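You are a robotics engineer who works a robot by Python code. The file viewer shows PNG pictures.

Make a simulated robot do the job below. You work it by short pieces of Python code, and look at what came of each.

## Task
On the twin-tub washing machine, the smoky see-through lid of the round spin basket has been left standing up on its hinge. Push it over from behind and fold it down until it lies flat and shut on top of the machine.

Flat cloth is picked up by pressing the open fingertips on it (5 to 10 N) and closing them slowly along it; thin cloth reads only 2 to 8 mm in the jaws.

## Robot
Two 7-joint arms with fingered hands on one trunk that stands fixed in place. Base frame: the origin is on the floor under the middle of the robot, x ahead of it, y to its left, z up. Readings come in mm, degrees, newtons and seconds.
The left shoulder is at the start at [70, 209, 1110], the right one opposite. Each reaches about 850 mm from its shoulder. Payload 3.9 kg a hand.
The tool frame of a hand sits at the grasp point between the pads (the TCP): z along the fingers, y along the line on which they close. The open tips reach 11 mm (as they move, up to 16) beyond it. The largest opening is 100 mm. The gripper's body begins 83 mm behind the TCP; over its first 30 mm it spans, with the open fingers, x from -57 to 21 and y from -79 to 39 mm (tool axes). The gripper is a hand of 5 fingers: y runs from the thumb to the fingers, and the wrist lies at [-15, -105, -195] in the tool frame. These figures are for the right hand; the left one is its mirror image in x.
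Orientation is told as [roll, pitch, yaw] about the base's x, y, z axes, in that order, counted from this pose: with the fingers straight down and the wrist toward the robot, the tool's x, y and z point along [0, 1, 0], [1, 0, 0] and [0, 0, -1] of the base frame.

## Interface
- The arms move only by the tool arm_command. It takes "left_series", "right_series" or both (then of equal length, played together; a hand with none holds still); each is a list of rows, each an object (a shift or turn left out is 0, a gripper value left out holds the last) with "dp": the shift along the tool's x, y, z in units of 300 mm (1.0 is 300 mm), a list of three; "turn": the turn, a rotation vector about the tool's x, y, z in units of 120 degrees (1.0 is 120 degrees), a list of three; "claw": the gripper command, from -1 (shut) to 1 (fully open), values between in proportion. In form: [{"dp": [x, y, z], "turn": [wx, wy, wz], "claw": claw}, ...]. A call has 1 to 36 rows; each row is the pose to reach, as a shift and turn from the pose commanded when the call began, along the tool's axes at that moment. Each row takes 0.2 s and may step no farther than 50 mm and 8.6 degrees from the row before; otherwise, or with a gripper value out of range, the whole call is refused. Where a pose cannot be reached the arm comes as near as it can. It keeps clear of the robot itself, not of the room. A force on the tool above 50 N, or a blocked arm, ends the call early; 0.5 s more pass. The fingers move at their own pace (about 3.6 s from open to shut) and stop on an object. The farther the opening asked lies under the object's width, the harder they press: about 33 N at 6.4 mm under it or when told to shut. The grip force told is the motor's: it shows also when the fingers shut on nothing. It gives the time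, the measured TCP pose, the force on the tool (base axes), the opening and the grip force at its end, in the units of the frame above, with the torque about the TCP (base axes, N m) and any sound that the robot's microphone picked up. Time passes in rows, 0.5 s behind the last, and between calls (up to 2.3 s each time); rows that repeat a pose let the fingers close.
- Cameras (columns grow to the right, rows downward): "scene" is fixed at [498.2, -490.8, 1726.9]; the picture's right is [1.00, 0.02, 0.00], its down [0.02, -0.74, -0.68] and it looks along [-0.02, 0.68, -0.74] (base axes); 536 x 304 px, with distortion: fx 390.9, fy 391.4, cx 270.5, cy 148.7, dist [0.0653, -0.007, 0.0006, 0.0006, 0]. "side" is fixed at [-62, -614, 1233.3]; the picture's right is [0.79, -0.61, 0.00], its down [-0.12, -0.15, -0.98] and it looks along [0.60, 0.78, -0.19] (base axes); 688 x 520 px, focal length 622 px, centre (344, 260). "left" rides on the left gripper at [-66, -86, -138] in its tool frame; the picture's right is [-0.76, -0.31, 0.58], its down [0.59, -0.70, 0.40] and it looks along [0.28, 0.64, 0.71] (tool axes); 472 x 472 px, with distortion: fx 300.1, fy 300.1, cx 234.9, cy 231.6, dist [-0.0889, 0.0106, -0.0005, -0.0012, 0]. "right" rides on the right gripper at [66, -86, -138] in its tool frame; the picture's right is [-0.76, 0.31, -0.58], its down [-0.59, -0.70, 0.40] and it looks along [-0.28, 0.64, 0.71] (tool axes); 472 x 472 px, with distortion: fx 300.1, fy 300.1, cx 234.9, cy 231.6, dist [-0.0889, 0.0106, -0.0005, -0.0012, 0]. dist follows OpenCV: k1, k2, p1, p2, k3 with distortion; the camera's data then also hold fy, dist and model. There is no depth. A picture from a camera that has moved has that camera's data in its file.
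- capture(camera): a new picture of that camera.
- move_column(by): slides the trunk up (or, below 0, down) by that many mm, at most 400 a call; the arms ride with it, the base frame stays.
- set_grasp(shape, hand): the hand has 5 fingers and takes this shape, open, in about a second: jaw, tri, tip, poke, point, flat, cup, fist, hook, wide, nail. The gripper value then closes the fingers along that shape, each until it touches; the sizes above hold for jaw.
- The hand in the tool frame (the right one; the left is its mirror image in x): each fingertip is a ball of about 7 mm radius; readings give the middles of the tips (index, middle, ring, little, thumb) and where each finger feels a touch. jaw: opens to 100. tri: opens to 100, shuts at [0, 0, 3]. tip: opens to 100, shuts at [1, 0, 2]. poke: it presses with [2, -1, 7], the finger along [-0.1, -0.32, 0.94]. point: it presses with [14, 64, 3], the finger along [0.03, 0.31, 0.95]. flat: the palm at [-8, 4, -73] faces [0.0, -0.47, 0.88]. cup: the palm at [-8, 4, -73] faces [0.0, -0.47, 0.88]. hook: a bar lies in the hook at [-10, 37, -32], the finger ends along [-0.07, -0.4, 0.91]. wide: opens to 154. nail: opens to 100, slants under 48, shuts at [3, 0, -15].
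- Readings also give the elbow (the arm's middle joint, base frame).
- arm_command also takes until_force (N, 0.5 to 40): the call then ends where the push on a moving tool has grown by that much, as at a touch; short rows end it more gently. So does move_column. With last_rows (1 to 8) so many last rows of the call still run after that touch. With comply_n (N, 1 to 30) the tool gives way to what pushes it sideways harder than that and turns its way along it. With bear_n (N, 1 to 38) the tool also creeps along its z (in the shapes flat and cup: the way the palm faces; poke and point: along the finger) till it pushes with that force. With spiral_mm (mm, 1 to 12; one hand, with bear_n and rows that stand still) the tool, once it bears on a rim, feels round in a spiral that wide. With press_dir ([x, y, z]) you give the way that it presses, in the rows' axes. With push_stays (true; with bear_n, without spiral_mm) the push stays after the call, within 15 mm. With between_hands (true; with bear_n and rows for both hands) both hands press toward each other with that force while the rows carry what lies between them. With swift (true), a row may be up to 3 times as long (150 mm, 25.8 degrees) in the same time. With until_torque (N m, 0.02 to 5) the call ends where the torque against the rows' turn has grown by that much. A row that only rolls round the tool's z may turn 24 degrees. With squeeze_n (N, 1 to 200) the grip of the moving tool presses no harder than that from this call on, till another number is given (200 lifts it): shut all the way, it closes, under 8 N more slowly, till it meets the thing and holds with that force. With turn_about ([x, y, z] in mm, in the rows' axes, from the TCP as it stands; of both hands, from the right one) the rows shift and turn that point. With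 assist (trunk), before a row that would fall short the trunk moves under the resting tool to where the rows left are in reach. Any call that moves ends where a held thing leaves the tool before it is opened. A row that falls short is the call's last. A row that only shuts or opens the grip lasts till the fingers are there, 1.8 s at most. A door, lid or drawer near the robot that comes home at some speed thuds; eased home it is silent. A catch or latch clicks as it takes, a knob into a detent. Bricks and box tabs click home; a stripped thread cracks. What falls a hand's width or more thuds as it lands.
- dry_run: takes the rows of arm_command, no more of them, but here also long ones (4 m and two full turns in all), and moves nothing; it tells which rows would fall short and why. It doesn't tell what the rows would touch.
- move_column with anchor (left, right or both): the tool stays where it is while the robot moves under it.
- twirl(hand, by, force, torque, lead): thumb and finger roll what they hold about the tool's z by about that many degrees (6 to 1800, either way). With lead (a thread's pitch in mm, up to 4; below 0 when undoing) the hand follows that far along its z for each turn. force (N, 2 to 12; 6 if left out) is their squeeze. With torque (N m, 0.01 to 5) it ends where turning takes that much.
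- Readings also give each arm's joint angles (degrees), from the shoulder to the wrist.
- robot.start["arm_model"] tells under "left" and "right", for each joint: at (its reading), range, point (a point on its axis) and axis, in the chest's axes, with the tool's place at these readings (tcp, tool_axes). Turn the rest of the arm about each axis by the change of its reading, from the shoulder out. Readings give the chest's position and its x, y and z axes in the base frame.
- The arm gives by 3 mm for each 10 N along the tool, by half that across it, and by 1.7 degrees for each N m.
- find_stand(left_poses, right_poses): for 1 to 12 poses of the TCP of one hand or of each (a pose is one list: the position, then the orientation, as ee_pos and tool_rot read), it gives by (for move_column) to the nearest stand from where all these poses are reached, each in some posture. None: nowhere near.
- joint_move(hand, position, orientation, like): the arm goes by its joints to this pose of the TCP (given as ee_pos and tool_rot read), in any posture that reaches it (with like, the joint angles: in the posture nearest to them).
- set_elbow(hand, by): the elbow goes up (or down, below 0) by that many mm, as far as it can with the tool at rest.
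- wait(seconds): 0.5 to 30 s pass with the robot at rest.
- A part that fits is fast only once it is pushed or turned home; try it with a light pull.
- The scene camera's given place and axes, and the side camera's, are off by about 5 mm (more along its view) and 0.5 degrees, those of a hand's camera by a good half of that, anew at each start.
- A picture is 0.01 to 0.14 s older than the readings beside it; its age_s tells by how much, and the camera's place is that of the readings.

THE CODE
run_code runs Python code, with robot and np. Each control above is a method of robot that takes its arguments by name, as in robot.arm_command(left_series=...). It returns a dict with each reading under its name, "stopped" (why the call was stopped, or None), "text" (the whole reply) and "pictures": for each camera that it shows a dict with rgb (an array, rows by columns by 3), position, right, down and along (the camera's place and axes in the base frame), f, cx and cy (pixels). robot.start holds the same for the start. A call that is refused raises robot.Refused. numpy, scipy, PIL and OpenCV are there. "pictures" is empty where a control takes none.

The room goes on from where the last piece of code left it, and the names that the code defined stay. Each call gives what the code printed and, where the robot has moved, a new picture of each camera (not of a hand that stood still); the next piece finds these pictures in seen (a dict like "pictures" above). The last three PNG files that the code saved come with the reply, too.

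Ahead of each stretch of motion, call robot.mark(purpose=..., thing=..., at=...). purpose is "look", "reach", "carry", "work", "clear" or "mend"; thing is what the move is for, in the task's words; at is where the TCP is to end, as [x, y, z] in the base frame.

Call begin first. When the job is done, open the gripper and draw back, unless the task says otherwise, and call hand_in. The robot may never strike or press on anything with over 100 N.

Request:
begin()

```text
The code runs in /workdir/runs/start0.
time_s: 0.0
left_ee_pos: [527.7, 186.0, 1313.7]
left_tool_rot: [0.1, 0.0, 0.0]
left_contact_force: [-0.2, 0.4, -0.1]
left_moment: [0.02, -0.01, -0.02]
left_opening: 100.0
left_grip_force: 0.1
left_shape: jaw
left_fingertips: [[-5.7, 55.1, -0.4], [10.8, 56.4, 4.0], [27.8, 58.1, 0.5], [43.0, 54.1, -21.8], [0.3, -58.2, 3.3]]
left_joint angles: [169.6, 26.8, 37.8, 75.2, -18.0, -91.8, 52.4]
left_elbow: [143.0, 325.8, 1367.2]
right_ee_pos: [434.6, -169.1, 1302.0]
right_tool_rot: [0.0, 0.0, 0.0]
right_contact_force: [-0.2, -0.7, 0.6]
right_moment: [0.0, 0.01, -0.01]
right_opening: 99.9
right_grip_force: 0.1
right_shape: jaw
right_fingertips: [[5.8, 55.2, 0.7], [-10.6, 57.3, 3.9], [-27.7, 57.5, -0.4], [-43.4, 53.1, -20.8], [-0.2, -58.1, 3.1]]
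right_joint angles: [169.6, 44.6, 59.6, 95.3, -26.1, -108.9, 77.5]
right_elbow: [126.5, -392.2, 1328.4]
trunk travel left (down, up): [-751.0, 89.0]
chest position: [-0.8, 0.5, 1108.8]
chest axes: [[1.0, 0.0, 0.0], [0.0, 1.0, 0.0], [0.0, 0.0, 1.0]]
at 0 s; pictures: scene, right, left, side
```

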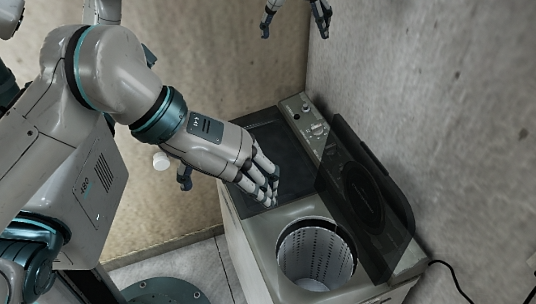

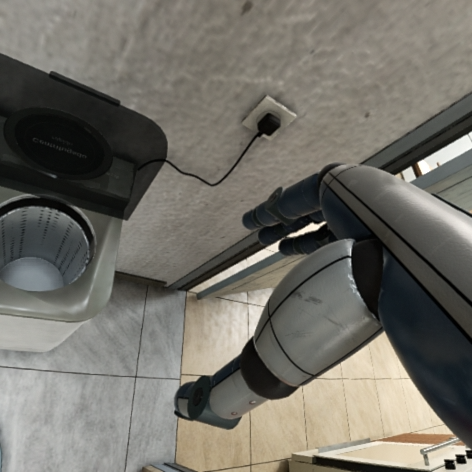

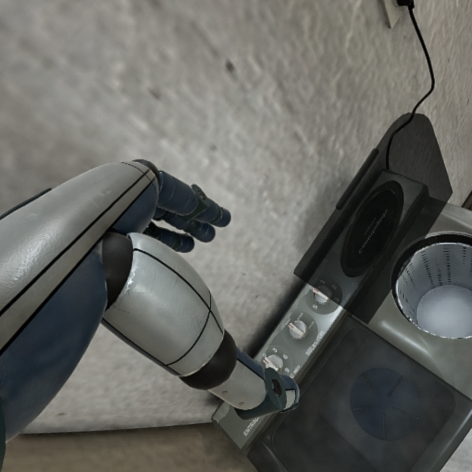

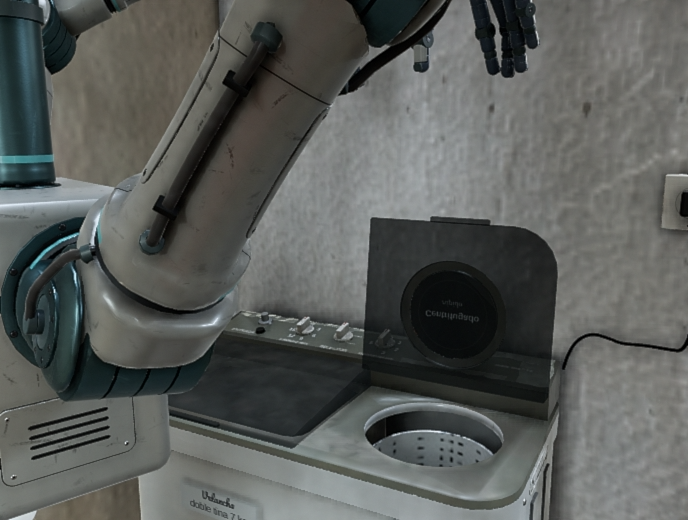

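```python
from PIL import Image
import cv2
P=robot.start['pictures']
for k,v in P.items():
    print(k,{a:(b if a!='rgb' else b.shape) for a,b in v.items()})
def crop(pic,box,s,name,gam=0.7):
    im=pic['rgb'][box[1]:box[3],box[0]:box[2]].astype(float)/255
    im=(im**gam*255).astype(np.uint8)
    im=cv2.resize(im,None,fx=s,fy=s,interpolation=cv2.INTER_CUBIC)
    Image.fromarray(im).save(name)
crop(P['side'],(330,190,600,520),4,'a.png')
crop(P['scene'],(230,80,460,304),5,'b.png')
crop(P['right'],(0,30,240,360),4,'c.png')
print(robot.start.keys())
print(robot.start['arm_model'])
```

```text
scene {'position': array([ 498.2, -490.8, 1726.9]), 'right': array([0.9997, 0.0234, 0.    ]), 'down': array([ 0.0172, -0.7355, -0.6773]), 'along': array([-0.0158,  0.6771, -0.7357]), 'f': 390.9, 'cx': 270.5, 'cy': 148.7, 'fy': 391.4, 'dist': array([ 0.0653, -0.007 ,  0.0006,  0.0006,  0.    ]), 'model': 'radial', 'age_s': 0.024, 'rgb': (304, 536, 3)}
right {'position': array([ 349.6, -103.9, 1438.7]), 'right': array([ 0.3063, -0.7575,  0.5766]), 'down': array([-0.7031, -0.5884, -0.3993]), 'along': array([ 0.6418, -0.2831, -0.7128]), 'f': 300.1, 'cx': 234.9, 'cy': 231.6, 'fy': 300.1, 'dist': array([-0.0889,  0.0106, -0.0005, -0.0012,  0.    ]), 'model': 'radial', 'age_s': 0.037, 'rgb': (472, 472, 3)}
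left {'position': array([ 440.7,  118.6, 1452.5]), 'right': array([-0.3075, -0.7568, -0.5767]), 'down': array([-0.7034,  0.5891, -0.3979]), 'along': array([ 0.6409,  0.2833, -0.7135]), 'f': 300.1, 'cx': 234.9, 'cy': 231.6, 'fy': 300.1, 'dist': array([-0.0889,  0.0106, -0.0005, -0.0012,  0.    ]), 'model': 'radial', 'age_s': 0.031, 'rgb': (472, 472, 3)}
side {'position': array([ -62. , -614. , 1233.3]), 'right': array([ 0.7926, -0.6097,  0.    ]), 'down': array([-0.1176, -0.1528, -0.9812]), 'along': array([ 0.5982,  0.7778, -0.1928]), 'f': 621.7, 'cx': 344.0, 'cy': 260.0, 'age_s': 0.05, 'rgb': (520, 688, 3)}
dict_keys(['stopped', 'text', 'time_s', 'left_ee_pos', 'left_tool_rot', 'left_contact_force', 'left_moment', 'left_opening', 'left_grip_force', 'left_shape', 'left_fingertips', 'left_joint angles', 'left_elbow', 'right_ee_pos', 'right_tool_rot', 'right_contact_force', 'right_moment', 'right_opening', 'right_grip_force', 'right_shape', 'right_fingertips', 'right_joint angles', 'right_elbow', 'trunk travel left (down, up)', 'chest position', 'chest axes', 'pictures', 'arm_model'])
{'left': {'at': [169.6, 26.82, 37.83, 75.18, -18.03, -91.8, 52.43], 'range': [[-66.0, 170.0], [-23.0, 147.0], [-147.0, 147.0], [2.0, 144.0], [-164.0, 164.0], [-164.0, 164.0], [-172.0, 172.0]], 'point': [[70.0, 139.5, 0.0], [70.0, 208.7, 0.0], [83.9, 247.7, 75.9], [140.9, 322.5, 256.8], [229.9, 295.0, 318.7], [422.4, 200.2, 398.8], [455.6, 200.2, 354.8]], 'axis': [[0.0, -1.0, 0.0], [-0.9836, 0.0, 0.1805], [-0.1611, -0.4512, -0.8778], [0.5389, 0.7049, -0.4613], [-0.8406, 0.4137, -0.3497], [-0.8492, -0.5279, -0.0137], [-0.6019, 0.0, 0.7986]], 'slides': [False, False, False, False, False, False, False], 'tcp': [527.7, 185.2, 203.8], 'tool_axes': [[0.0001, 1.0, 0.0001], [1.0, -0.0001, 0.0001], [0.0001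, 0.0001, -1.0]]}, 'right': {'at': [169.6, 44.63, 59.62, 95.28, -26.11, -108.94, 77.53], 'range': [[-66.0, 170.0], [-23.0, 147.0], [-147.0, 147.0], [2.0, 144.0], [-164.0, 164.0], [-164.0, 164.0], [-172.0, 172.0]], 'point': [[70.0, -139.5, 0.0], [70.0, -208.7, 0.0], [81.1, -269.5, 60.5], [125.0, -393.0, 216.6], [194.3, -339.2, 286.0], [330.0, -184.4, 386.4], [363.1, -184.3, 342.5]], 'axis': [[0.0, -1.0, 0.0], [0.9836, 0.0, -0.1805], [0.1285, -0.7026, 0.6999], [-0.7844, 0.3598, 0.5052], [0.5924, 0.6759, 0.4384], [0.9762, -0.1868, 0.1098], [0.6021, 0.0001, -0.7984]], 'slides': [False, False, False, False, False, False, False], 'tcp': [435.3, -169.3, 191.5], 'tool_axes': [[-0.0001, 1.0, 0.0001], [1.0, 0.0001, 0.0004], [0.0004, 0.0001, -1.0]]}}
at 0 s; pictures: a.png, b.png, c.png
```

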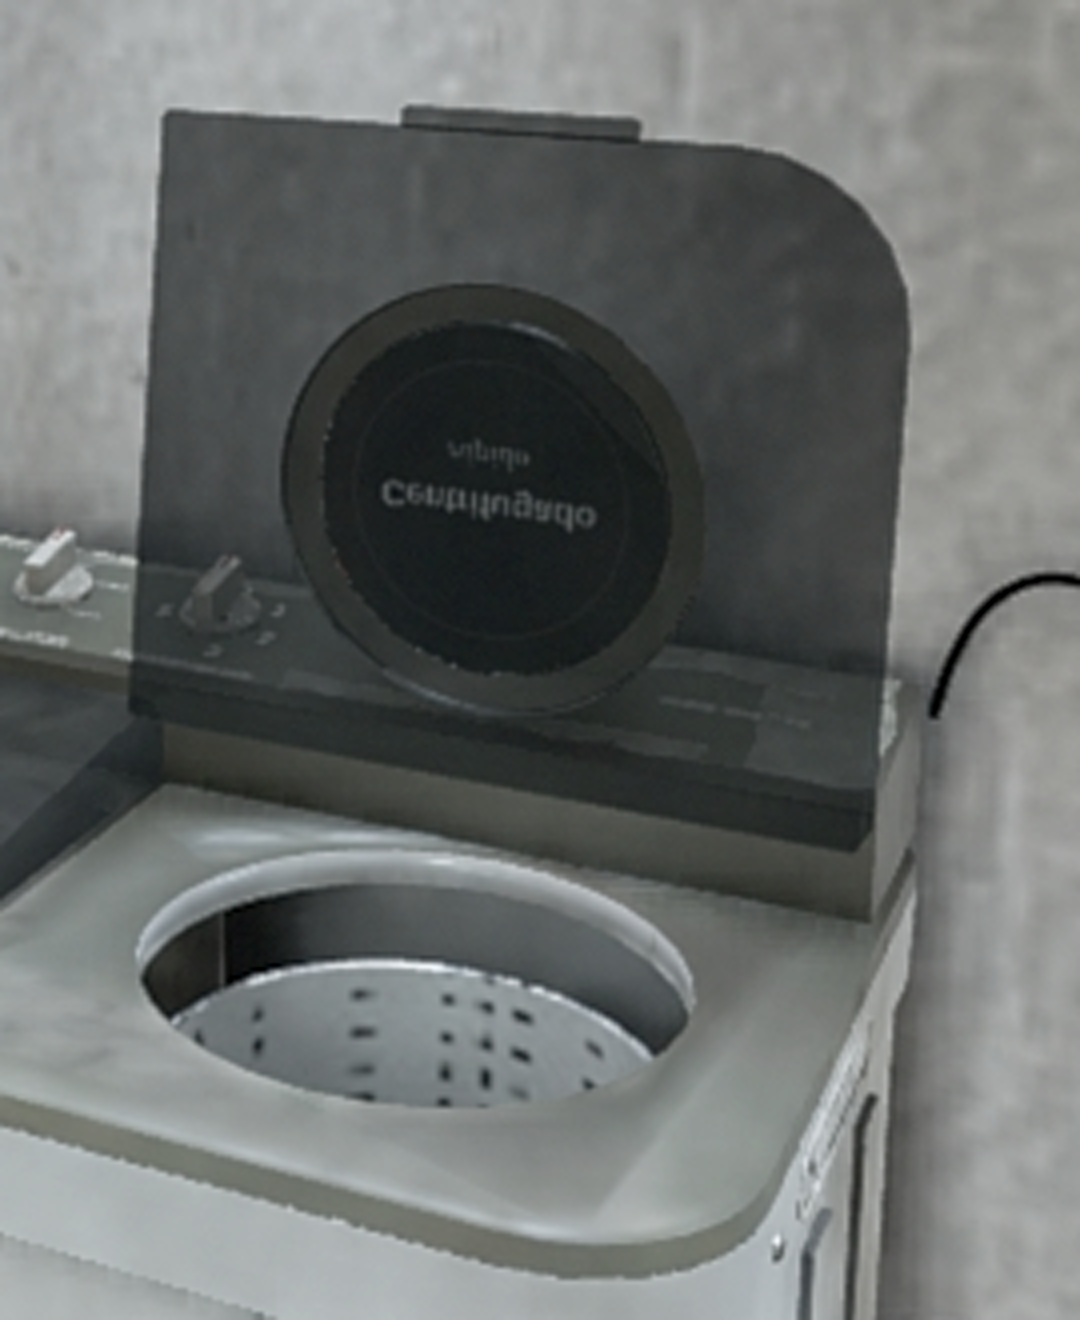

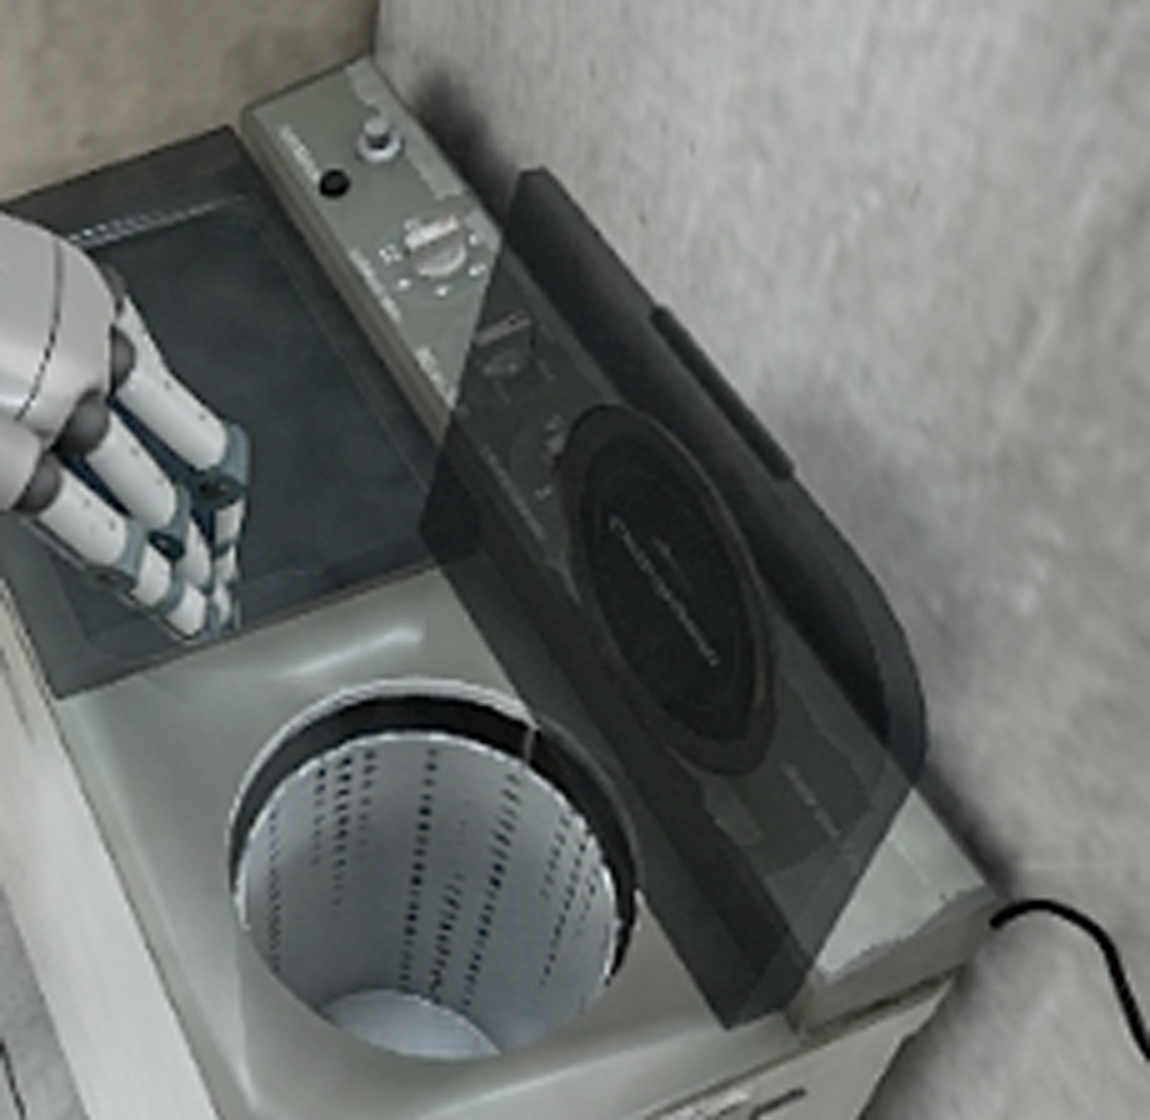

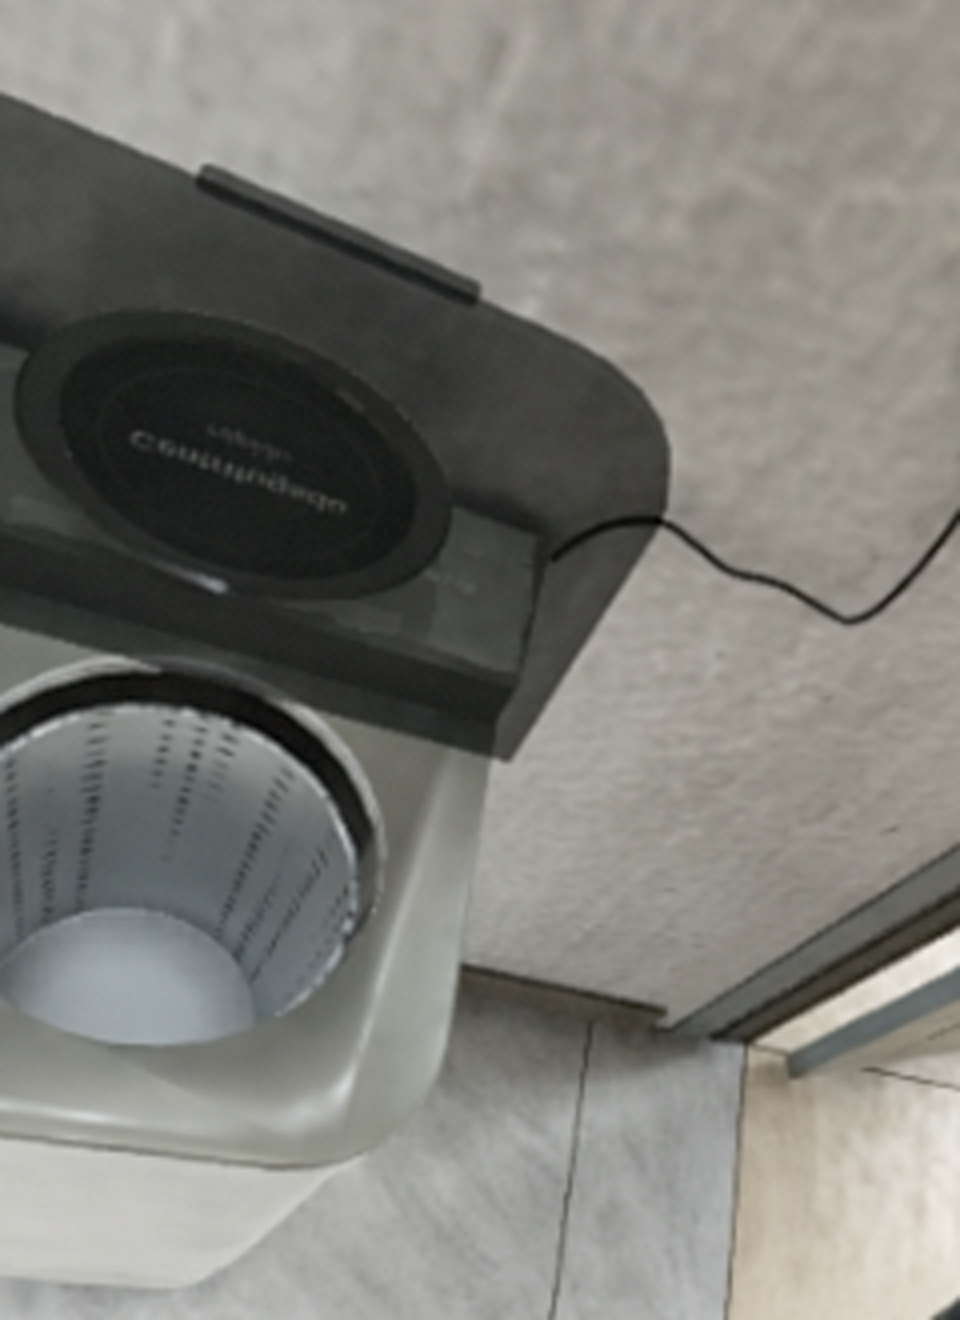

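```python
crop(P['left'],(220,90,472,420),4,'a.png')
def ray(pic,u,v):
    K=np.array([[pic['f'],0,pic['cx']],[0,pic.get('fy',pic['f']),pic['cy']],[0,0,1]])
    d=np.array(pic.get('dist',np.zeros(5)),float)
    x,y=cv2.undistortPoints(np.array([[[u,v]]],float),K,d)[0,0]
    r=np.array(pic['right'])*x+np.array(pic['down'])*y+np.array(pic['along'])
    return np.array(pic['position'],float),r/np.linalg.norm(r)
def proj(pic,p):
    p=np.atleast_2d(p).astype(float)-pic['position']
    c=np.stack([p@pic['right'],p@pic['down'],p@pic['along']],1)
    K=np.array([[pic['f'],0,pic['cx']],[0,pic.get('fy',pic['f']),pic['cy']],[0,0,1]])
    d=np.array(pic.get('dist',np.zeros(5)),float)
    return cv2.projectPoints(c,np.zeros(3),np.zeros(3),K,d)[0][:,0]
def tri(obs):
    A=np.zeros((3,3));b=np.zeros(3)
    for pic,u,v in obs:
        o,r=ray(pic,u,v);M=np.eye(3)-np.outer(r,r);A+=M;b+=M@o
    p=np.linalg.solve(A,b)
    return p.round(1),[ (proj(pic,p)[0]-[u,v]).round(1) for pic,u,v in obs]
S=lambda x,y:(P['side'],330+(x+.5)/4-.5,190+(y+.5)/4-.5)
C=lambda x,y:(P['scene'],230+(x+.5)/5-.5,80+(y+.5)/5-.5)
R_=lambda x,y:(P['right'],0+(x+.5)/4-.5,30+(y+.5)/4-.5)
L_=lambda x,y:(P['left'],220+(x+.5)/4-.5,90+(y+.5)/4-.5)
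print('top left',tri([S(165,111),C(525,170)]))
print('tab left',tri([S(405,106),C(660,305),R_(205,167)]))
print('tab right',tri([S(640,121),C(797,468),R_(480,287)]))
print('bot left',tri([S(128,712),C(420,530)]))
print('bot right',tri([S(860,850),C(728,1030),R_(507,762)]))
print('console right base',tri([S(872,922),C(803,1035)]))
print('cord',tri([S(935,717),C(993,925),R_(553,560)]))
```

```text
top left (array([ 633.6,  210.1, 1095.9]), [array([1.2, 0.8]), array([-0.6, -0.8])])
tab left (array([ 681. ,  110.9, 1103.7]), [array([1.5, 1.2]), array([-1.6,  0.2]), array([-0.1, -3. ])])
tab right (array([ 723.6,   22. , 1102.6]), [array([1.9, 1.6]), array([-2.2, -0.2]), array([ 0.6, -2.9])])
bot left (array([604.2, 196.7, 830.5]), [array([1.3, 0.8]), array([-0.6, -0.8])])
bot right (array([728.4, -93.1, 832. ]), [array([0.4, 1.8]), array([-2.1, -0.6]), array([ 1.7, -2. ])])
console right base (array([781.9, -68.6, 778.8]), [array([2.1, 0.9]), array([-0.8, -1.4])])
cord (array([861.6, -39.1, 838. ]), [array([1.1, 1.7]), array([-2. , -0.8]), array([ 1.2, -1.6])])
at 0 s; pictures: a.png
```

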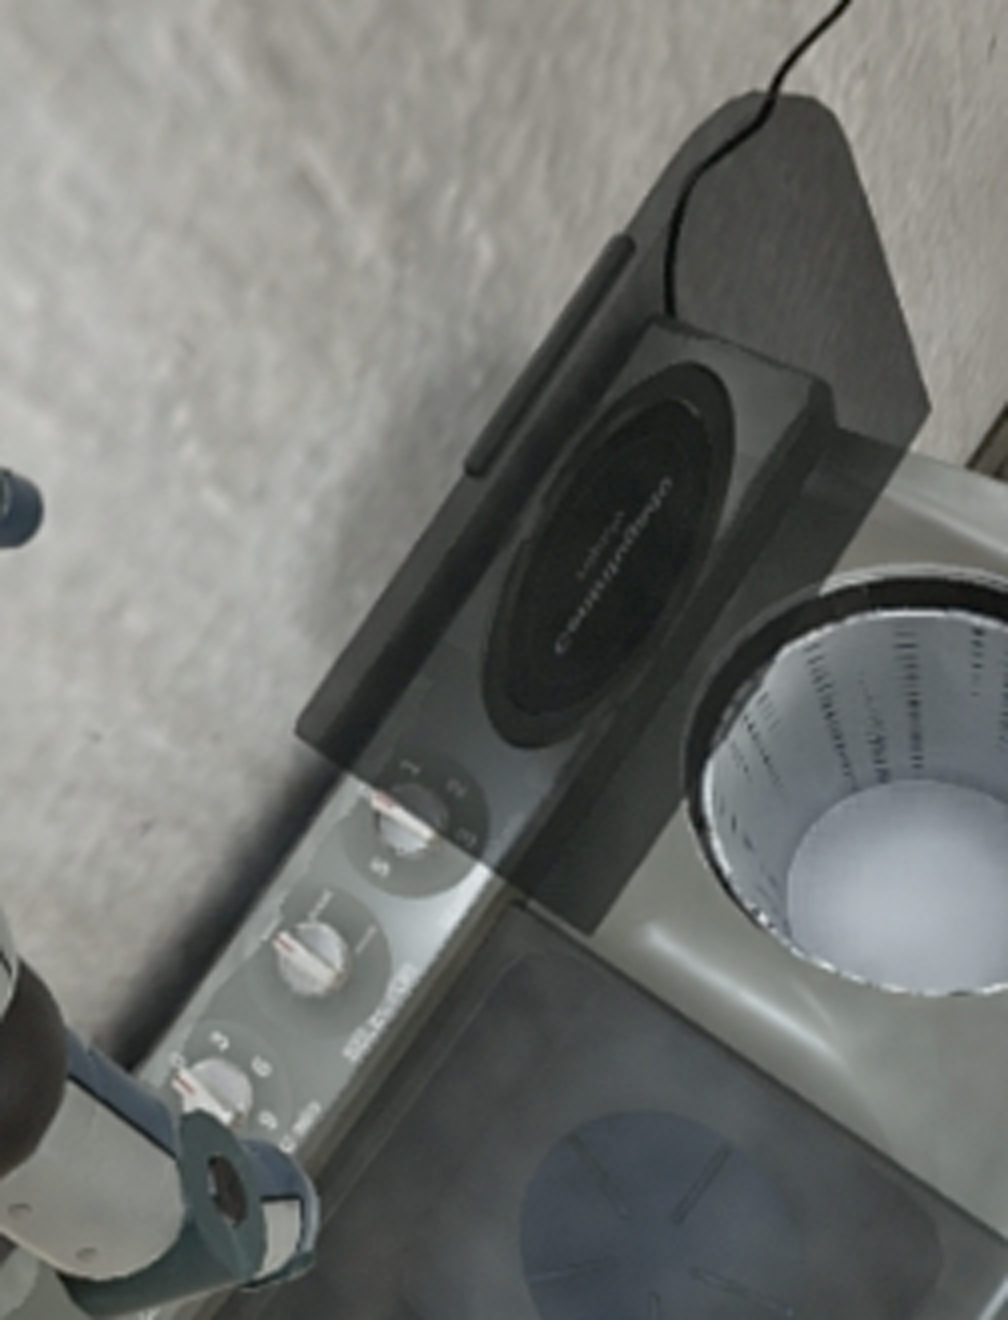

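```python
def avg(cam,n=6):
    ps=[robot.capture(camera=cam)['pictures'][cam] for i in range(n)]
    p=dict(ps[-1]);p['rgb']=np.mean([q['rgb'].astype(float) for q in ps],0)
    return p
A={c:avg(c,5) for c in ['side','scene','left','right']}
crop(A['side'],(150,290,420,520),5,'a.png',0.6)
crop(A['side'],(430,320,600,520),6,'b.png',0.6)
crop(A['scene'],(200,70,460,304),5,'c.png',0.6)
print('top left',tri([S(165,111),C(525,170),L_(297,730)]))
print('tab left',tri([S(405,106),C(660,305),R_(205,167),L_(466,470)]))
print('tab right',tri([S(640,121),C(797,468),R_(480,287),L_(625,235)]))
print('bot left',tri([S(128,712),C(420,530),L_(590,935)]))
print('bot right',tri([S(860,850),C(728,1030),R_(507,762),L_(931,408)]))
```

```text
top left (array([ 633.3,  206.4, 1097.8]), [array([ 2.4, -0. ]), array([-0.5, -0.4]), array([-0.4,  2.1])])
tab left (array([ 679.4,  109.7, 1104. ]), [array([1.4, 1.1]), array([-2.2,  0.5]), array([-0.1, -2.2]), array([-1.4, -1.2])])
tab right (array([ 720.6,   19.9, 1103.4]), [array([1.7, 1.4]), array([-3.4,  0.3]), array([ 0.8, -1.6]), array([-2.7, -1.4])])
bot left (array([600.6, 191.1, 834. ]), [array([1.8, 0.3]), array([-1.6, -0.1]), array([-1.6, -0.6])])
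bot right (array([727. , -93.9, 833. ]), [array([0.3, 1.6]), array([-2.6, -0.5]), array([ 1.8, -1.5]), array([-1. , -0.4])])
at 0 s; pictures: a.png, b.png, c.png
```

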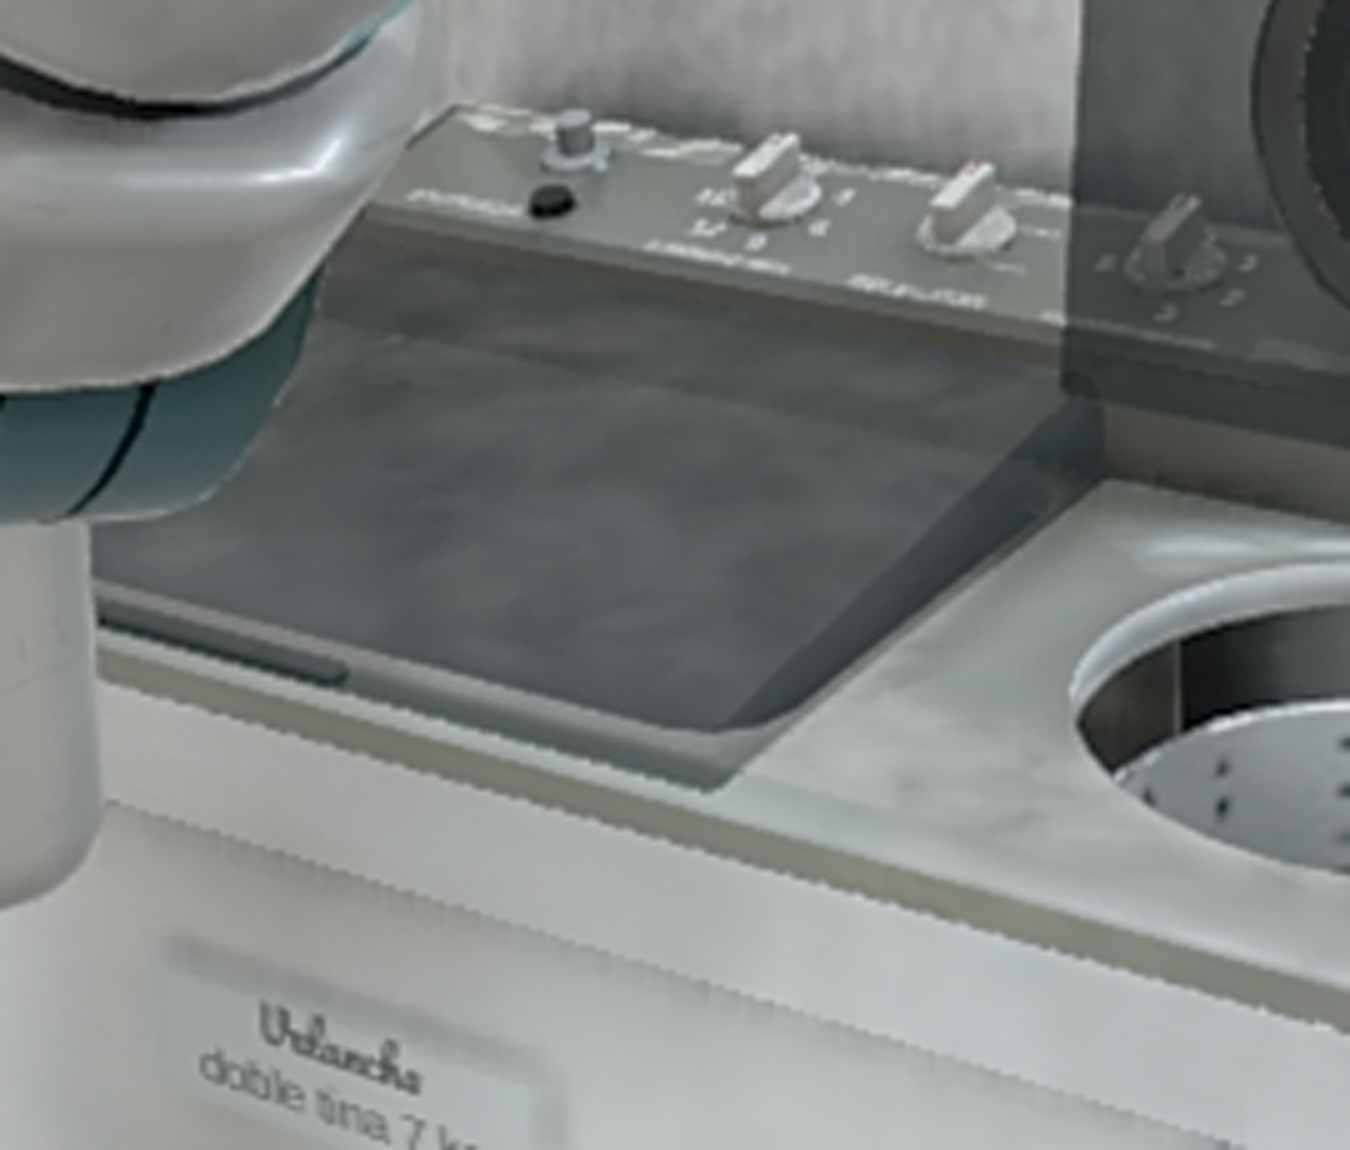

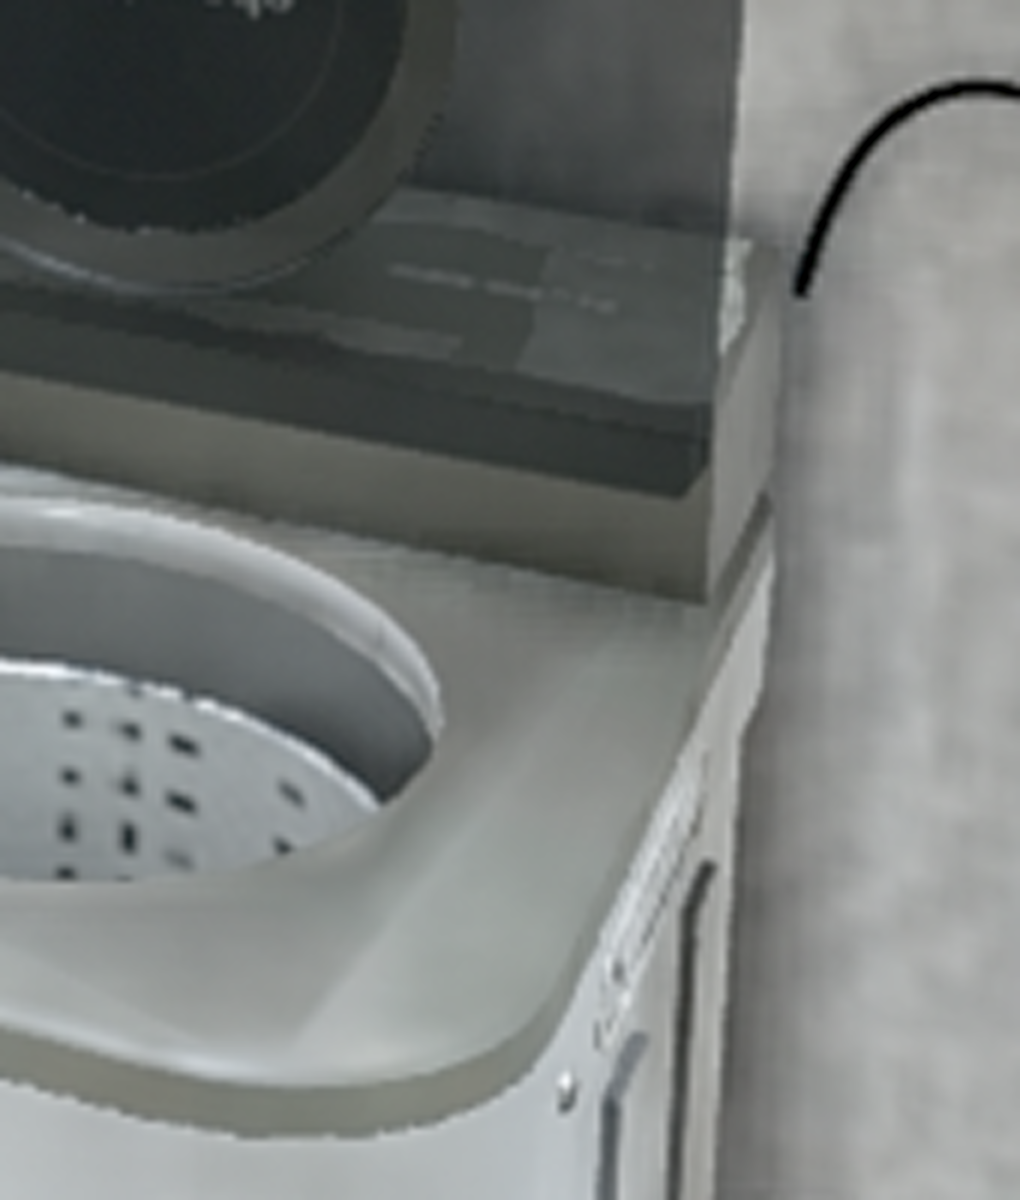

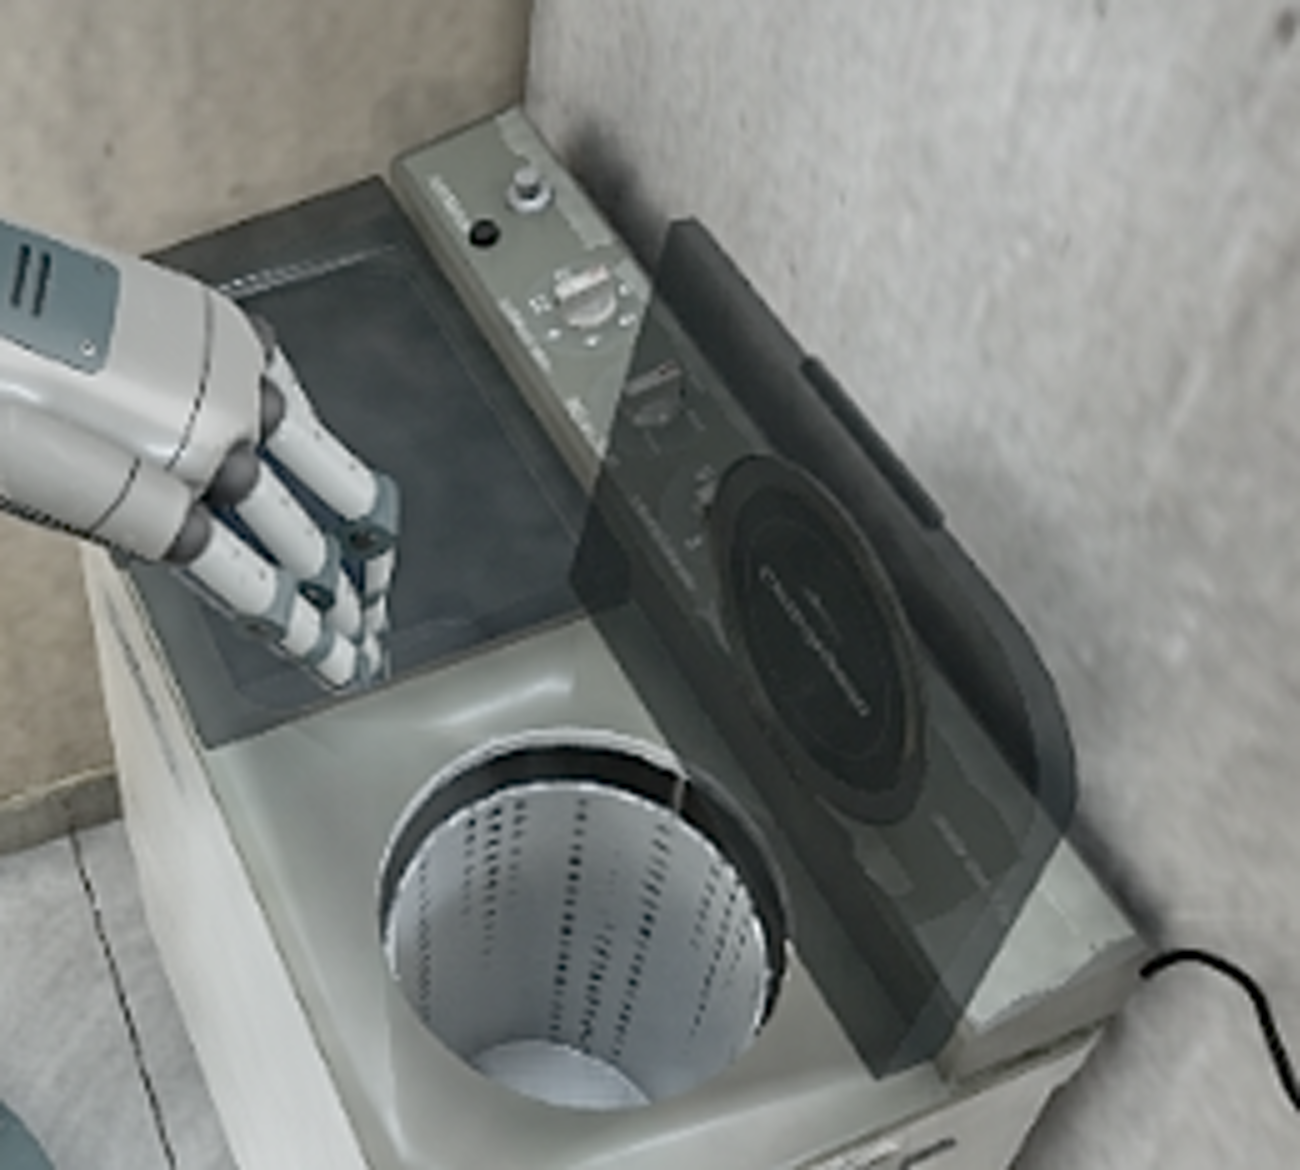

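```python
S2=lambda x,y:(P['side'],150+(x+.5)/5-.5,290+(y+.5)/5-.5)
S3=lambda x,y:(P['side'],430+(x+.5)/6-.5,320+(y+.5)/6-.5)
C2=lambda x,y:(P['scene'],200+(x+.5)/5-.5,70+(y+.5)/5-.5)
ang=np.radians(24.2)
nn=np.array([np.cos(ang),np.sin(ang),0]);uu=np.array([-np.sin(ang),np.cos(ang),0]);zz=np.array([0,0,1.])
M=np.stack([nn,uu,zz])
pts={
'top left under':[S(165,111),C2(668,222),L_(297,735)],
'tab left':[S(405,106),C(660,305),R_(205,167),L_(466,470)],
'tab right':[S(640,121),C(797,468),R_(480,287),L_(625,235)],
'bot left':[S2(1060,386),C2(570,578),L_(590,935)],
'bot right':[S3(685,498),C2(878,1080),R_(507,762),L_(931,408)],
'hinge right':[S3(708,465),C2(940,1055)],
'console right base':[S3(707,604),C2(952,1085),L_(838,428)],
'console right back top':[S3(765,240),C2(1143,938),L_(655,318),R_(543,535)],
'wash lid front right':[S2(715,792),C2(208,750)],
'wash lid back right bottom':[S2(1105,478),C2(632,603)],
'console left back top':[S2(455,105),C2(520,106)],
'black':[S2(551,201),C2(484,233)],
'knob1':[S2(768,160),C2(582,282),L_(205,1100)],
'knob2':[S2(962,190),C2(652,380),L_(305,960)],
'knob3':[S2(1172,222),L_(402,820)],
'text C':[S(390,492),C2(768,575),R_(140,440),L_(565,645)],
'text o':[S(587,517),C2(862,710),R_(338,507),L_(663,485)],
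'socket tl':[(P['side'],666,174),(P['right'],267,95)],
'socket bl':[(P['side'],662,228),(P['right'],241.5,123)],
}
for k,o in pts.items():
    p,e=tri(o);print(k,p,(M@p).round(1),np.abs(e).max())
def onplane(o,axis,val):
    p,r=ray(*o);t=(val-p@axis)/(r@axis);return (M@(p+t*r)).round(1)
print(onplane(C2(668,222),uu,-70),onplane(C2(692,217),uu,-70))
print(onplane(C2(878,1080),uu,-383),onplane(C2(940,1055),uu,-383))
```

```text
top left under [ 631.3  206.  1097.7] [ 660.3  -70.9 1097.7] 1.9
tab left [ 679.4  109.7 1104. ] [ 664.7 -178.4 1104. ] 2.2
tab right [ 720.6   19.9 1103.4] [ 665.4 -277.2 1103.4] 3.4
bot left [600.3 191.  835.7] [625.8 -71.9 835.7] 1.7
bot right [726.9 -93.7 832.5] [ 624.6 -383.4  832.5] 2.7
hinge right [764.5 -76.2 826.6] [ 666.1 -382.9  826.6] 1.7
console right base [776.1 -71.6 781.3] [ 678.5 -383.4  781.3] 2.6
console right back top [857.8 -28.3 853. ] [ 770.8 -377.4  853. ] 3.0
wash lid front right [400.4 110.7 778.1] [410.6 -63.2 778.1] 0.9
wash lid back right bottom [646.4 220.7 778.4] [680.1 -63.7 778.4] 1.6
console left back top [587.  608.4 844.9] [784.8 314.3 844.9] 1.9
black [560.6 480.2 838. ] [708.2 208.2 838. ] 1.1
knob1 [616.6 399.8 866.1] [726.3 111.9 866.1] 1.7
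knob2 [653.2 317.2 866.3] [725.8  21.6 866.3] 1.7
knob3 [685.  233.9 868.9] [720.7 -67.5 868.9] 0.3
text C [686.7 119.3 934.8] [ 675.3 -172.7  934.8] 2.6
text o [723.   41.1 934.8] [ 676.3 -258.9  934.8] 2.2
socket tl [ 909.7 -155.9 1179.1] [ 765.8 -515.1 1179.1] 0.1
socket bl [ 911.6 -156.7 1095.7] [ 767.3 -516.6 1095.7] 0.3
[ 661.1  -70.  1094.6] [ 674.3  -70.  1093.1]
[ 635.1 -383.   819.7] [ 670.3 -383.   817. ]
at 0 s; pictures: none, as the robot has not moved
```

```python
from scipy.spatial.transform import Rotation as Rot, Slerp
print('deck front top',onplane(S2(700,815),zz,778),onplane(S2(1300,978),zz,778),onplane(S2(150,640),zz,778))
print('deck front (right cam)',onplane(R_(50,1138),zz,770),onplane(R_(250,1163),zz,770))
print('wall foot',onplane(R_(470,990),zz,0),onplane(R_(655,1028),zz,0))
for k,o in {'wall spot':[(P['side'],587,109),(P['scene'],457,74),(P['left'],230,66)],
            'plug':[(P['side'],686,203),(P['right'],267,123),(P['left'],404,0)]}.items():
    p,e=tri(o);print(k,p,(M@p).round(1),e)
R0=np.array([[0,1,0],[1,0,0],[0,0,-1.]]).T
def Rrpy(r): return Rot.from_euler('xyz',r,degrees=True).as_matrix()@R0
def W(n,u,z): return M.T@np.array([n,u,z],float)
YAW=24.0
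cmd={'p':np.array(robot.start['right_ee_pos'],float),'R':Rrpy(robot.start['right_tool_rot'])}
def rows(poses,base=None):
    b=base or cmd;out=[]
    for q in poses:
        p,R=q[0],q[1]
        r={'dp':list(map(float,b['R'].T@(p-b['p'])/300)),'turn':list(map(float,Rot.from_matrix(b['R'].T@R).as_rotvec(degrees=True)/120))}
        if len(q)>2 and q[2] is not None: r['claw']=float(q[2]/50-1)
        out.append(r)
    return out
H=np.array([670.,824.]);U0=-220
def lidpt(th,r,h):
    t=np.radians(th);return H+r*np.array([-np.cos(t),np.sin(t)])+h*np.array([np.sin(t),np.cos(t)])
for th in (98,0): print(th,[lidpt(th,*a).round() for a in [(0,-44),(266,-44),(266,-31)]])
for phiend in (45,60,70):
    ps=[(W(667,U0,1140),Rrpy([0,0,YAW]),50),(W(667,U0,1072),Rrpy([0,0,YAW]),50)]
    for th in np.linspace(98,2,13)[1:]:
        a=lidpt(th,243,-37);phi=phiend*(98-th)/96
        ps.append((W(a[0],U0,a[1]),Rrpy([0,-phi,YAW]),50))
    print(phiend,robot.dry_run(right_series=rows(ps))['text'])
```

```text
deck front top [397.9 -64.4 778. ] [ 400.  -253.7  778. ] [409.8 160.5 778. ]
deck front (right cam) [ 399.7 -213.4  770. ] [ 399.1 -300.5  770. ]
wall foot [ 771.7 -574.1    0. ] [ 764.2 -815.4    0. ]
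wall spot [ 859.1   60.3 1279.9] [ 808.3 -297.2 1279.9] [array([-57.1,   1.1]), array([27.5, 19.5]), array([ 16.3, -34.4])]
plug [ 907.2 -189.3 1133.5] [ 749.9 -544.5 1133.5] [array([-1.3,  2.8]), array([-2.7, -0.1]), array([ 0.8, -6.8])]
98 [array([626., 830.]), array([ 663., 1094.]), array([ 676., 1092.])]
0 [array([670., 780.]), array([404., 780.]), array([404., 793.])]
45 right hand would fall short: row 11, 12, 13, 14 (row 11: joint 5 at its end (1 is at the shoulder); short by 5.0 mm and 1.0 degrees; another posture of the arm reaches the last pose; with assist the robot looks for a place from which the rows are in reach)
right fingertips at the last pose, as now bent (base frame): [[513.0, -5.0, 834.0], [523.0, -19.0, 832.0], [528.0, -35.0, 835.0], [518.0, -56.0, 847.0], [444.0, -42.0, 751.0]]
60 right hand would fall short: row 10, 11, 12, 13, 14 (row 10: joint 5 at its end (1 is at the shoulder); short by 12.0 mm and 2.0 degrees; another posture of the arm reaches the last pose; with assist the robot looks for a place from which the rows are in reach)
right fingertips at the last pose, as now bent (base frame): [[502.0, -10.0, 842.0], [513.0, -23.0, 842.0], [517.0, -40.0, 844.0], [505.0, -62.0, 851.0], [455.0, -37.0, 743.0]]
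70 right hand would fall short: row 10, 11, 12, 13, 14 (row 10: joint 5 at its end (1 is at the shoulder); short by 35.0 mm and 6.0 degrees; another posture of the arm reaches the last pose; with assist the robot looks for a place from which the rows are in reach)
right fingertips at the last pose, as now bent (base frame): [[494.0, -13.0, 846.0], [505.0, -27.0, 847.0], [509.0, -44.0, 848.0], [495.0, -66.0, 852.0], [464.0, -33.0, 739.0]]
at 0 s; pictures: scene, side
```

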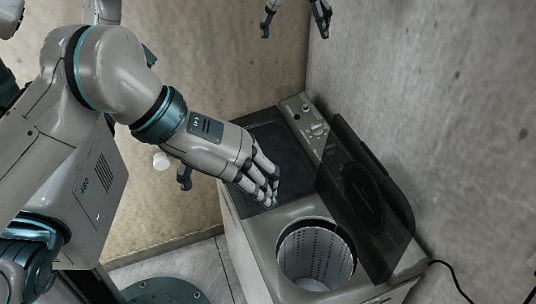

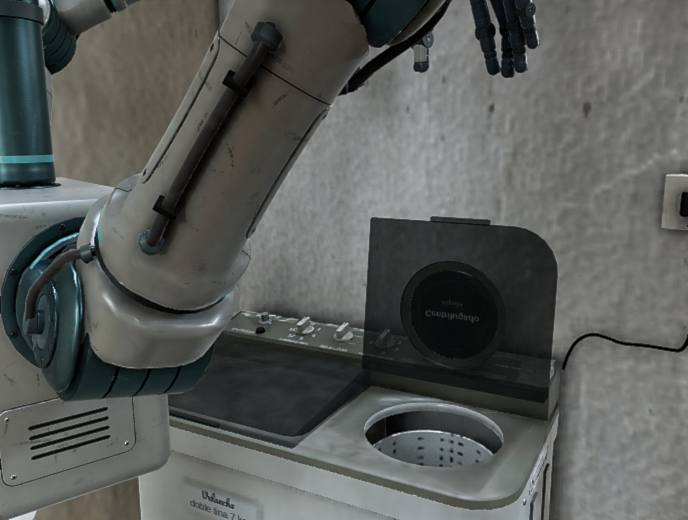

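```python
from scipy.optimize import least_squares
AM=robot.start['arm_model']
chest=np.array(robot.start['chest position'])
def fk(q,side='right',ch=None):
    m=AM[side];ch=chest if ch is None else ch
    Rr=np.eye(3);t=np.zeros(3);pts=[]
    for i in range(7):
        a=np.array(m['axis'][i]);p=np.array(m['point'][i])
        pts.append(Rr@p+t+ch)
        Ri=Rot.from_rotvec(a/np.linalg.norm(a)*np.radians(q[i]-m['at'][i])).as_matrix()
        t=Rr@(p-Ri@p)+t;Rr=Rr@Ri
    return Rr@np.array(m['tcp'])+t+ch,Rr@np.array(m['tool_axes']).T,np.array(pts)
def ik(p,R,q0,side='right',ch=None,w=0.02):
    rg=np.array(AM[side]['range'])
    def f(q):
        a,B,_=fk(q,side,ch)
        return np.r_[a-p,5*Rot.from_matrix(B@R.T).as_rotvec(degrees=True),w*(q-q0)]
    s=least_squares(f,np.clip(q0,rg[:,0]+.1,rg[:,1]-.1),bounds=(rg[:,0],rg[:,1]))
    return s.x,np.linalg.norm(s.fun[:6])
np.set_printoptions(suppress=True,linewidth=170)
def path(phiend,phi0=0,yawend=YAW):
    ps=[(W(667,U0,1140),Rrpy([0,-phi0,YAW]),50),(W(667,U0,1072),Rrpy([0,-phi0,YAW]),50)]
    for th in np.linspace(98,2,13)[1:]:
        s=(98-th)/96
        a=lidpt(th,243,-37);phi=phi0+(phiend-phi0)*s
        ps.append((W(a[0],U0,a[1]),Rrpy([0,-phi,YAW+(yawend-YAW)*s]),50))
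    return ps
for side in ('right','left'):
    q=np.array(AM[side]['at'])
    print(side)
    for p,R,_ in path(60):
        q,e=ik(p,R,q,side);print(q.round(),round(e,1),fk(q,side)[2][3].round(),fk(q,side)[2][5].round())
rng=np.random.default_rng(0);rg=np.array(AM['right']['range'])
for idx in (0,-1):
    print(idx)
    p,R,_=path(60)[idx]
    for i in range(16):
        q,e=ik(p,R,rng.uniform(rg[:,0],rg[:,1])*0.7)
        if e<1: print(q.round(),fk(q)[2][3].round())
```

```text
right
[118. -12.  63.  19. -31. -81.  29.] 0.1 [ 320. -124. 1226.] [ 608.   16. 1335.]
[119.  -3.  58.  42. -38. -66.  34.] 0.0 [ 327. -169. 1234.] [ 609.   16. 1267.]
[129.   7.  53.  68. -48. -50.  42.] 0.0 [ 305. -222. 1277.] [ 562.   -4. 1252.]
[138.  12.  46.  86. -60. -37.  52.] 0.0 [ 275. -249. 1308.] [ 518.  -25. 1233.]
[147.  13.  39. 100. -79. -25.  70.] 0.0 [ 244. -256. 1335.] [ 475.  -44. 1208.]
[ 143.   24.   44.  112. -109.  -33.   96.] 0.0 [ 248. -308. 1314.] [ 435.  -61. 1178.]
[ 138.   33.   48.  122. -127.  -44.  110.] 0.0 [ 253. -349. 1283.] [ 399.  -78. 1143.]
[ 132.   40.   49.  130. -142.  -53.  121.] 0.0 [ 258. -376. 1250.] [ 367.  -92. 1103.]
[ 124.   44.   48.  136. -156.  -62.  129.] 0.0 [ 264. -394. 1216.] [ 339. -104. 1059.]
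[ 139.   17.   26.  138. -164.  -77.  172.] 3.6 [ 274. -282. 1300.] [ 315. -111. 1012.]
[ 126.   20.   28.  138. -164.  -93.  172.] 14.3 [ 308. -295. 1247.] [ 294. -108.  967.]
[ 113.   21.   30.  134. -164. -106.  172.] 29.8 [ 332. -298. 1192.] [279. -98. 924.]
[ 102.   20.   33.  129. -164. -116.  172.] 48.7 [ 344. -292. 1142.] [270. -86. 885.]
[  93.   18.   34.  122. -164. -122.  172.] 69.5 [ 350. -280. 1100.] [267. -71. 847.]
left
[136.  -4.  30.  47. -24. -80.  77.] 0.0 [ 287.  174. 1297.] [ 596.   44. 1335.]
[136.  -3.  27.  59. -30. -69.  80.] 0.0 [ 288.  179. 1297.] [ 596.   44. 1267.]
[145.  -6.  25.  74. -36. -59.  88.] 0.0 [ 254.  167. 1328.] [ 550.   23. 1252.]
[153. -11.  23.  86. -41. -52.  97.] 0.0 [ 220.  143. 1347.] [ 505.    3. 1233.]
[160. -18.  23.  96. -45. -46. 106.] 0.0 [ 185.  110. 1355.] [ 463.  -16. 1209.]
[166. -23.  27. 104. -53. -44. 120.] 0.0 [ 159.   84. 1354.] [ 423.  -34. 1178.]
[166. -23.  33. 109. -64. -52. 138.] 0.0 [ 157.   82. 1353.] [ 387.  -50. 1143.]
[162. -23.  39. 113. -71. -64. 155.] 0.0 [ 171.   79. 1347.] [ 355.  -65. 1103.]
[154. -23.  43. 115. -75. -79. 170.] 0.0 [ 201.   78. 1331.] [ 327.  -77. 1059.]
[147. -23.  45. 113. -74. -89. 172.] 27.4 [ 225.   77. 1314.] [ 319.  -90. 1036.]
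[140. -23.  45. 110. -75. -96. 172.] 60.2 [ 251.   77. 1292.] [ 321. -101. 1014.]
[ 130.  -23.   43.  104.  -78. -103.  172.] 90.4 [ 281.   78. 1257.] [ 329. -111.  981.]
[ 115.  -23.   41.   95.  -84. -113.  172.] 115.4 [ 312.   79. 1199.] [ 341. -125.  930.]
[  44.    8.   80.   91. -157. -161.  172.] 0.0 [265. 222. 895.] [ 270. -102.  802.]
0
[ 111.  -22. -147.    4.  -51.   90.  151.] [ 315. -115. 1230.]
[117. -12.  64.  19. -32. -82.  30.] [ 320. -123. 1225.]
[ 113.  -23.  -71.    4. -125.   88.  151.] [ 327. -123. 1210.]
[117. -11.  70.  19. -38. -83.  31.] [ 322. -125. 1223.]
[122. -16.  31.  19.   3. -78.  24.] [ 313. -115. 1233.]
[121. -15.  39.  19.  -7. -78.  25.] [ 315. -118. 1232.]
[124. -23.  -9.  19.  46. -78.  17.] [ 308. -100. 1232.]
[123. -17.  23.  19.  11. -77.  22.] [ 312. -112. 1234.]
[115. -11.  78.  19.  85.  84. 163.] [ 323. -124. 1220.]
[114. -11.  82.  20. -50. -85.  32.] [ 324. -126. 1219.]
[119. -13.  55.  19. 111.  80. 162.] [ 319. -121. 1228.]
[120. -14.  49.  18. 118.  80. 161.] [ 318. -118. 1227.]
-1
[ 58.  49.  65. 116. 135. -82. 149.] [ 239. -409.  988.]
[102. -23.   3. 116. -61. 148. -58.] [ 334.  -94. 1134.]
[102. -23.   3. 116. -61. 148. -58.] [ 334.  -94. 1134.]
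[ 57.  50.  66. 116. -92.  81. -78.] [ 236. -410.  985.]
[ -16.   30.  147.  116. -115.   23.  -62.] [  23. -340.  855.]
[ 57.  50.  66. 116. 135. -81. 148.] [ 236. -410.  985.]
[ 62.  48.  60. 116. -91.  85. -78.] [ 250. -404.  997.]
[ 40.  52.  84. 116. -94.  70. -77.] [ 195. -419.  954.]
[ 93.  17.  22. 116. -83. 125. -76.] [ 350. -280. 1097.]
[-16.  30. 147. 116.  77. -23. 130.] [  23. -340.  855.]
[-16.  30. 147. 116.  76. -23. 130.] [  23. -340.  855.]
[  99.    0.   13.  116. -152. -138. -147.] [ 358. -202. 1123.]
at 0 s; pictures: none, as the robot has not moved
```

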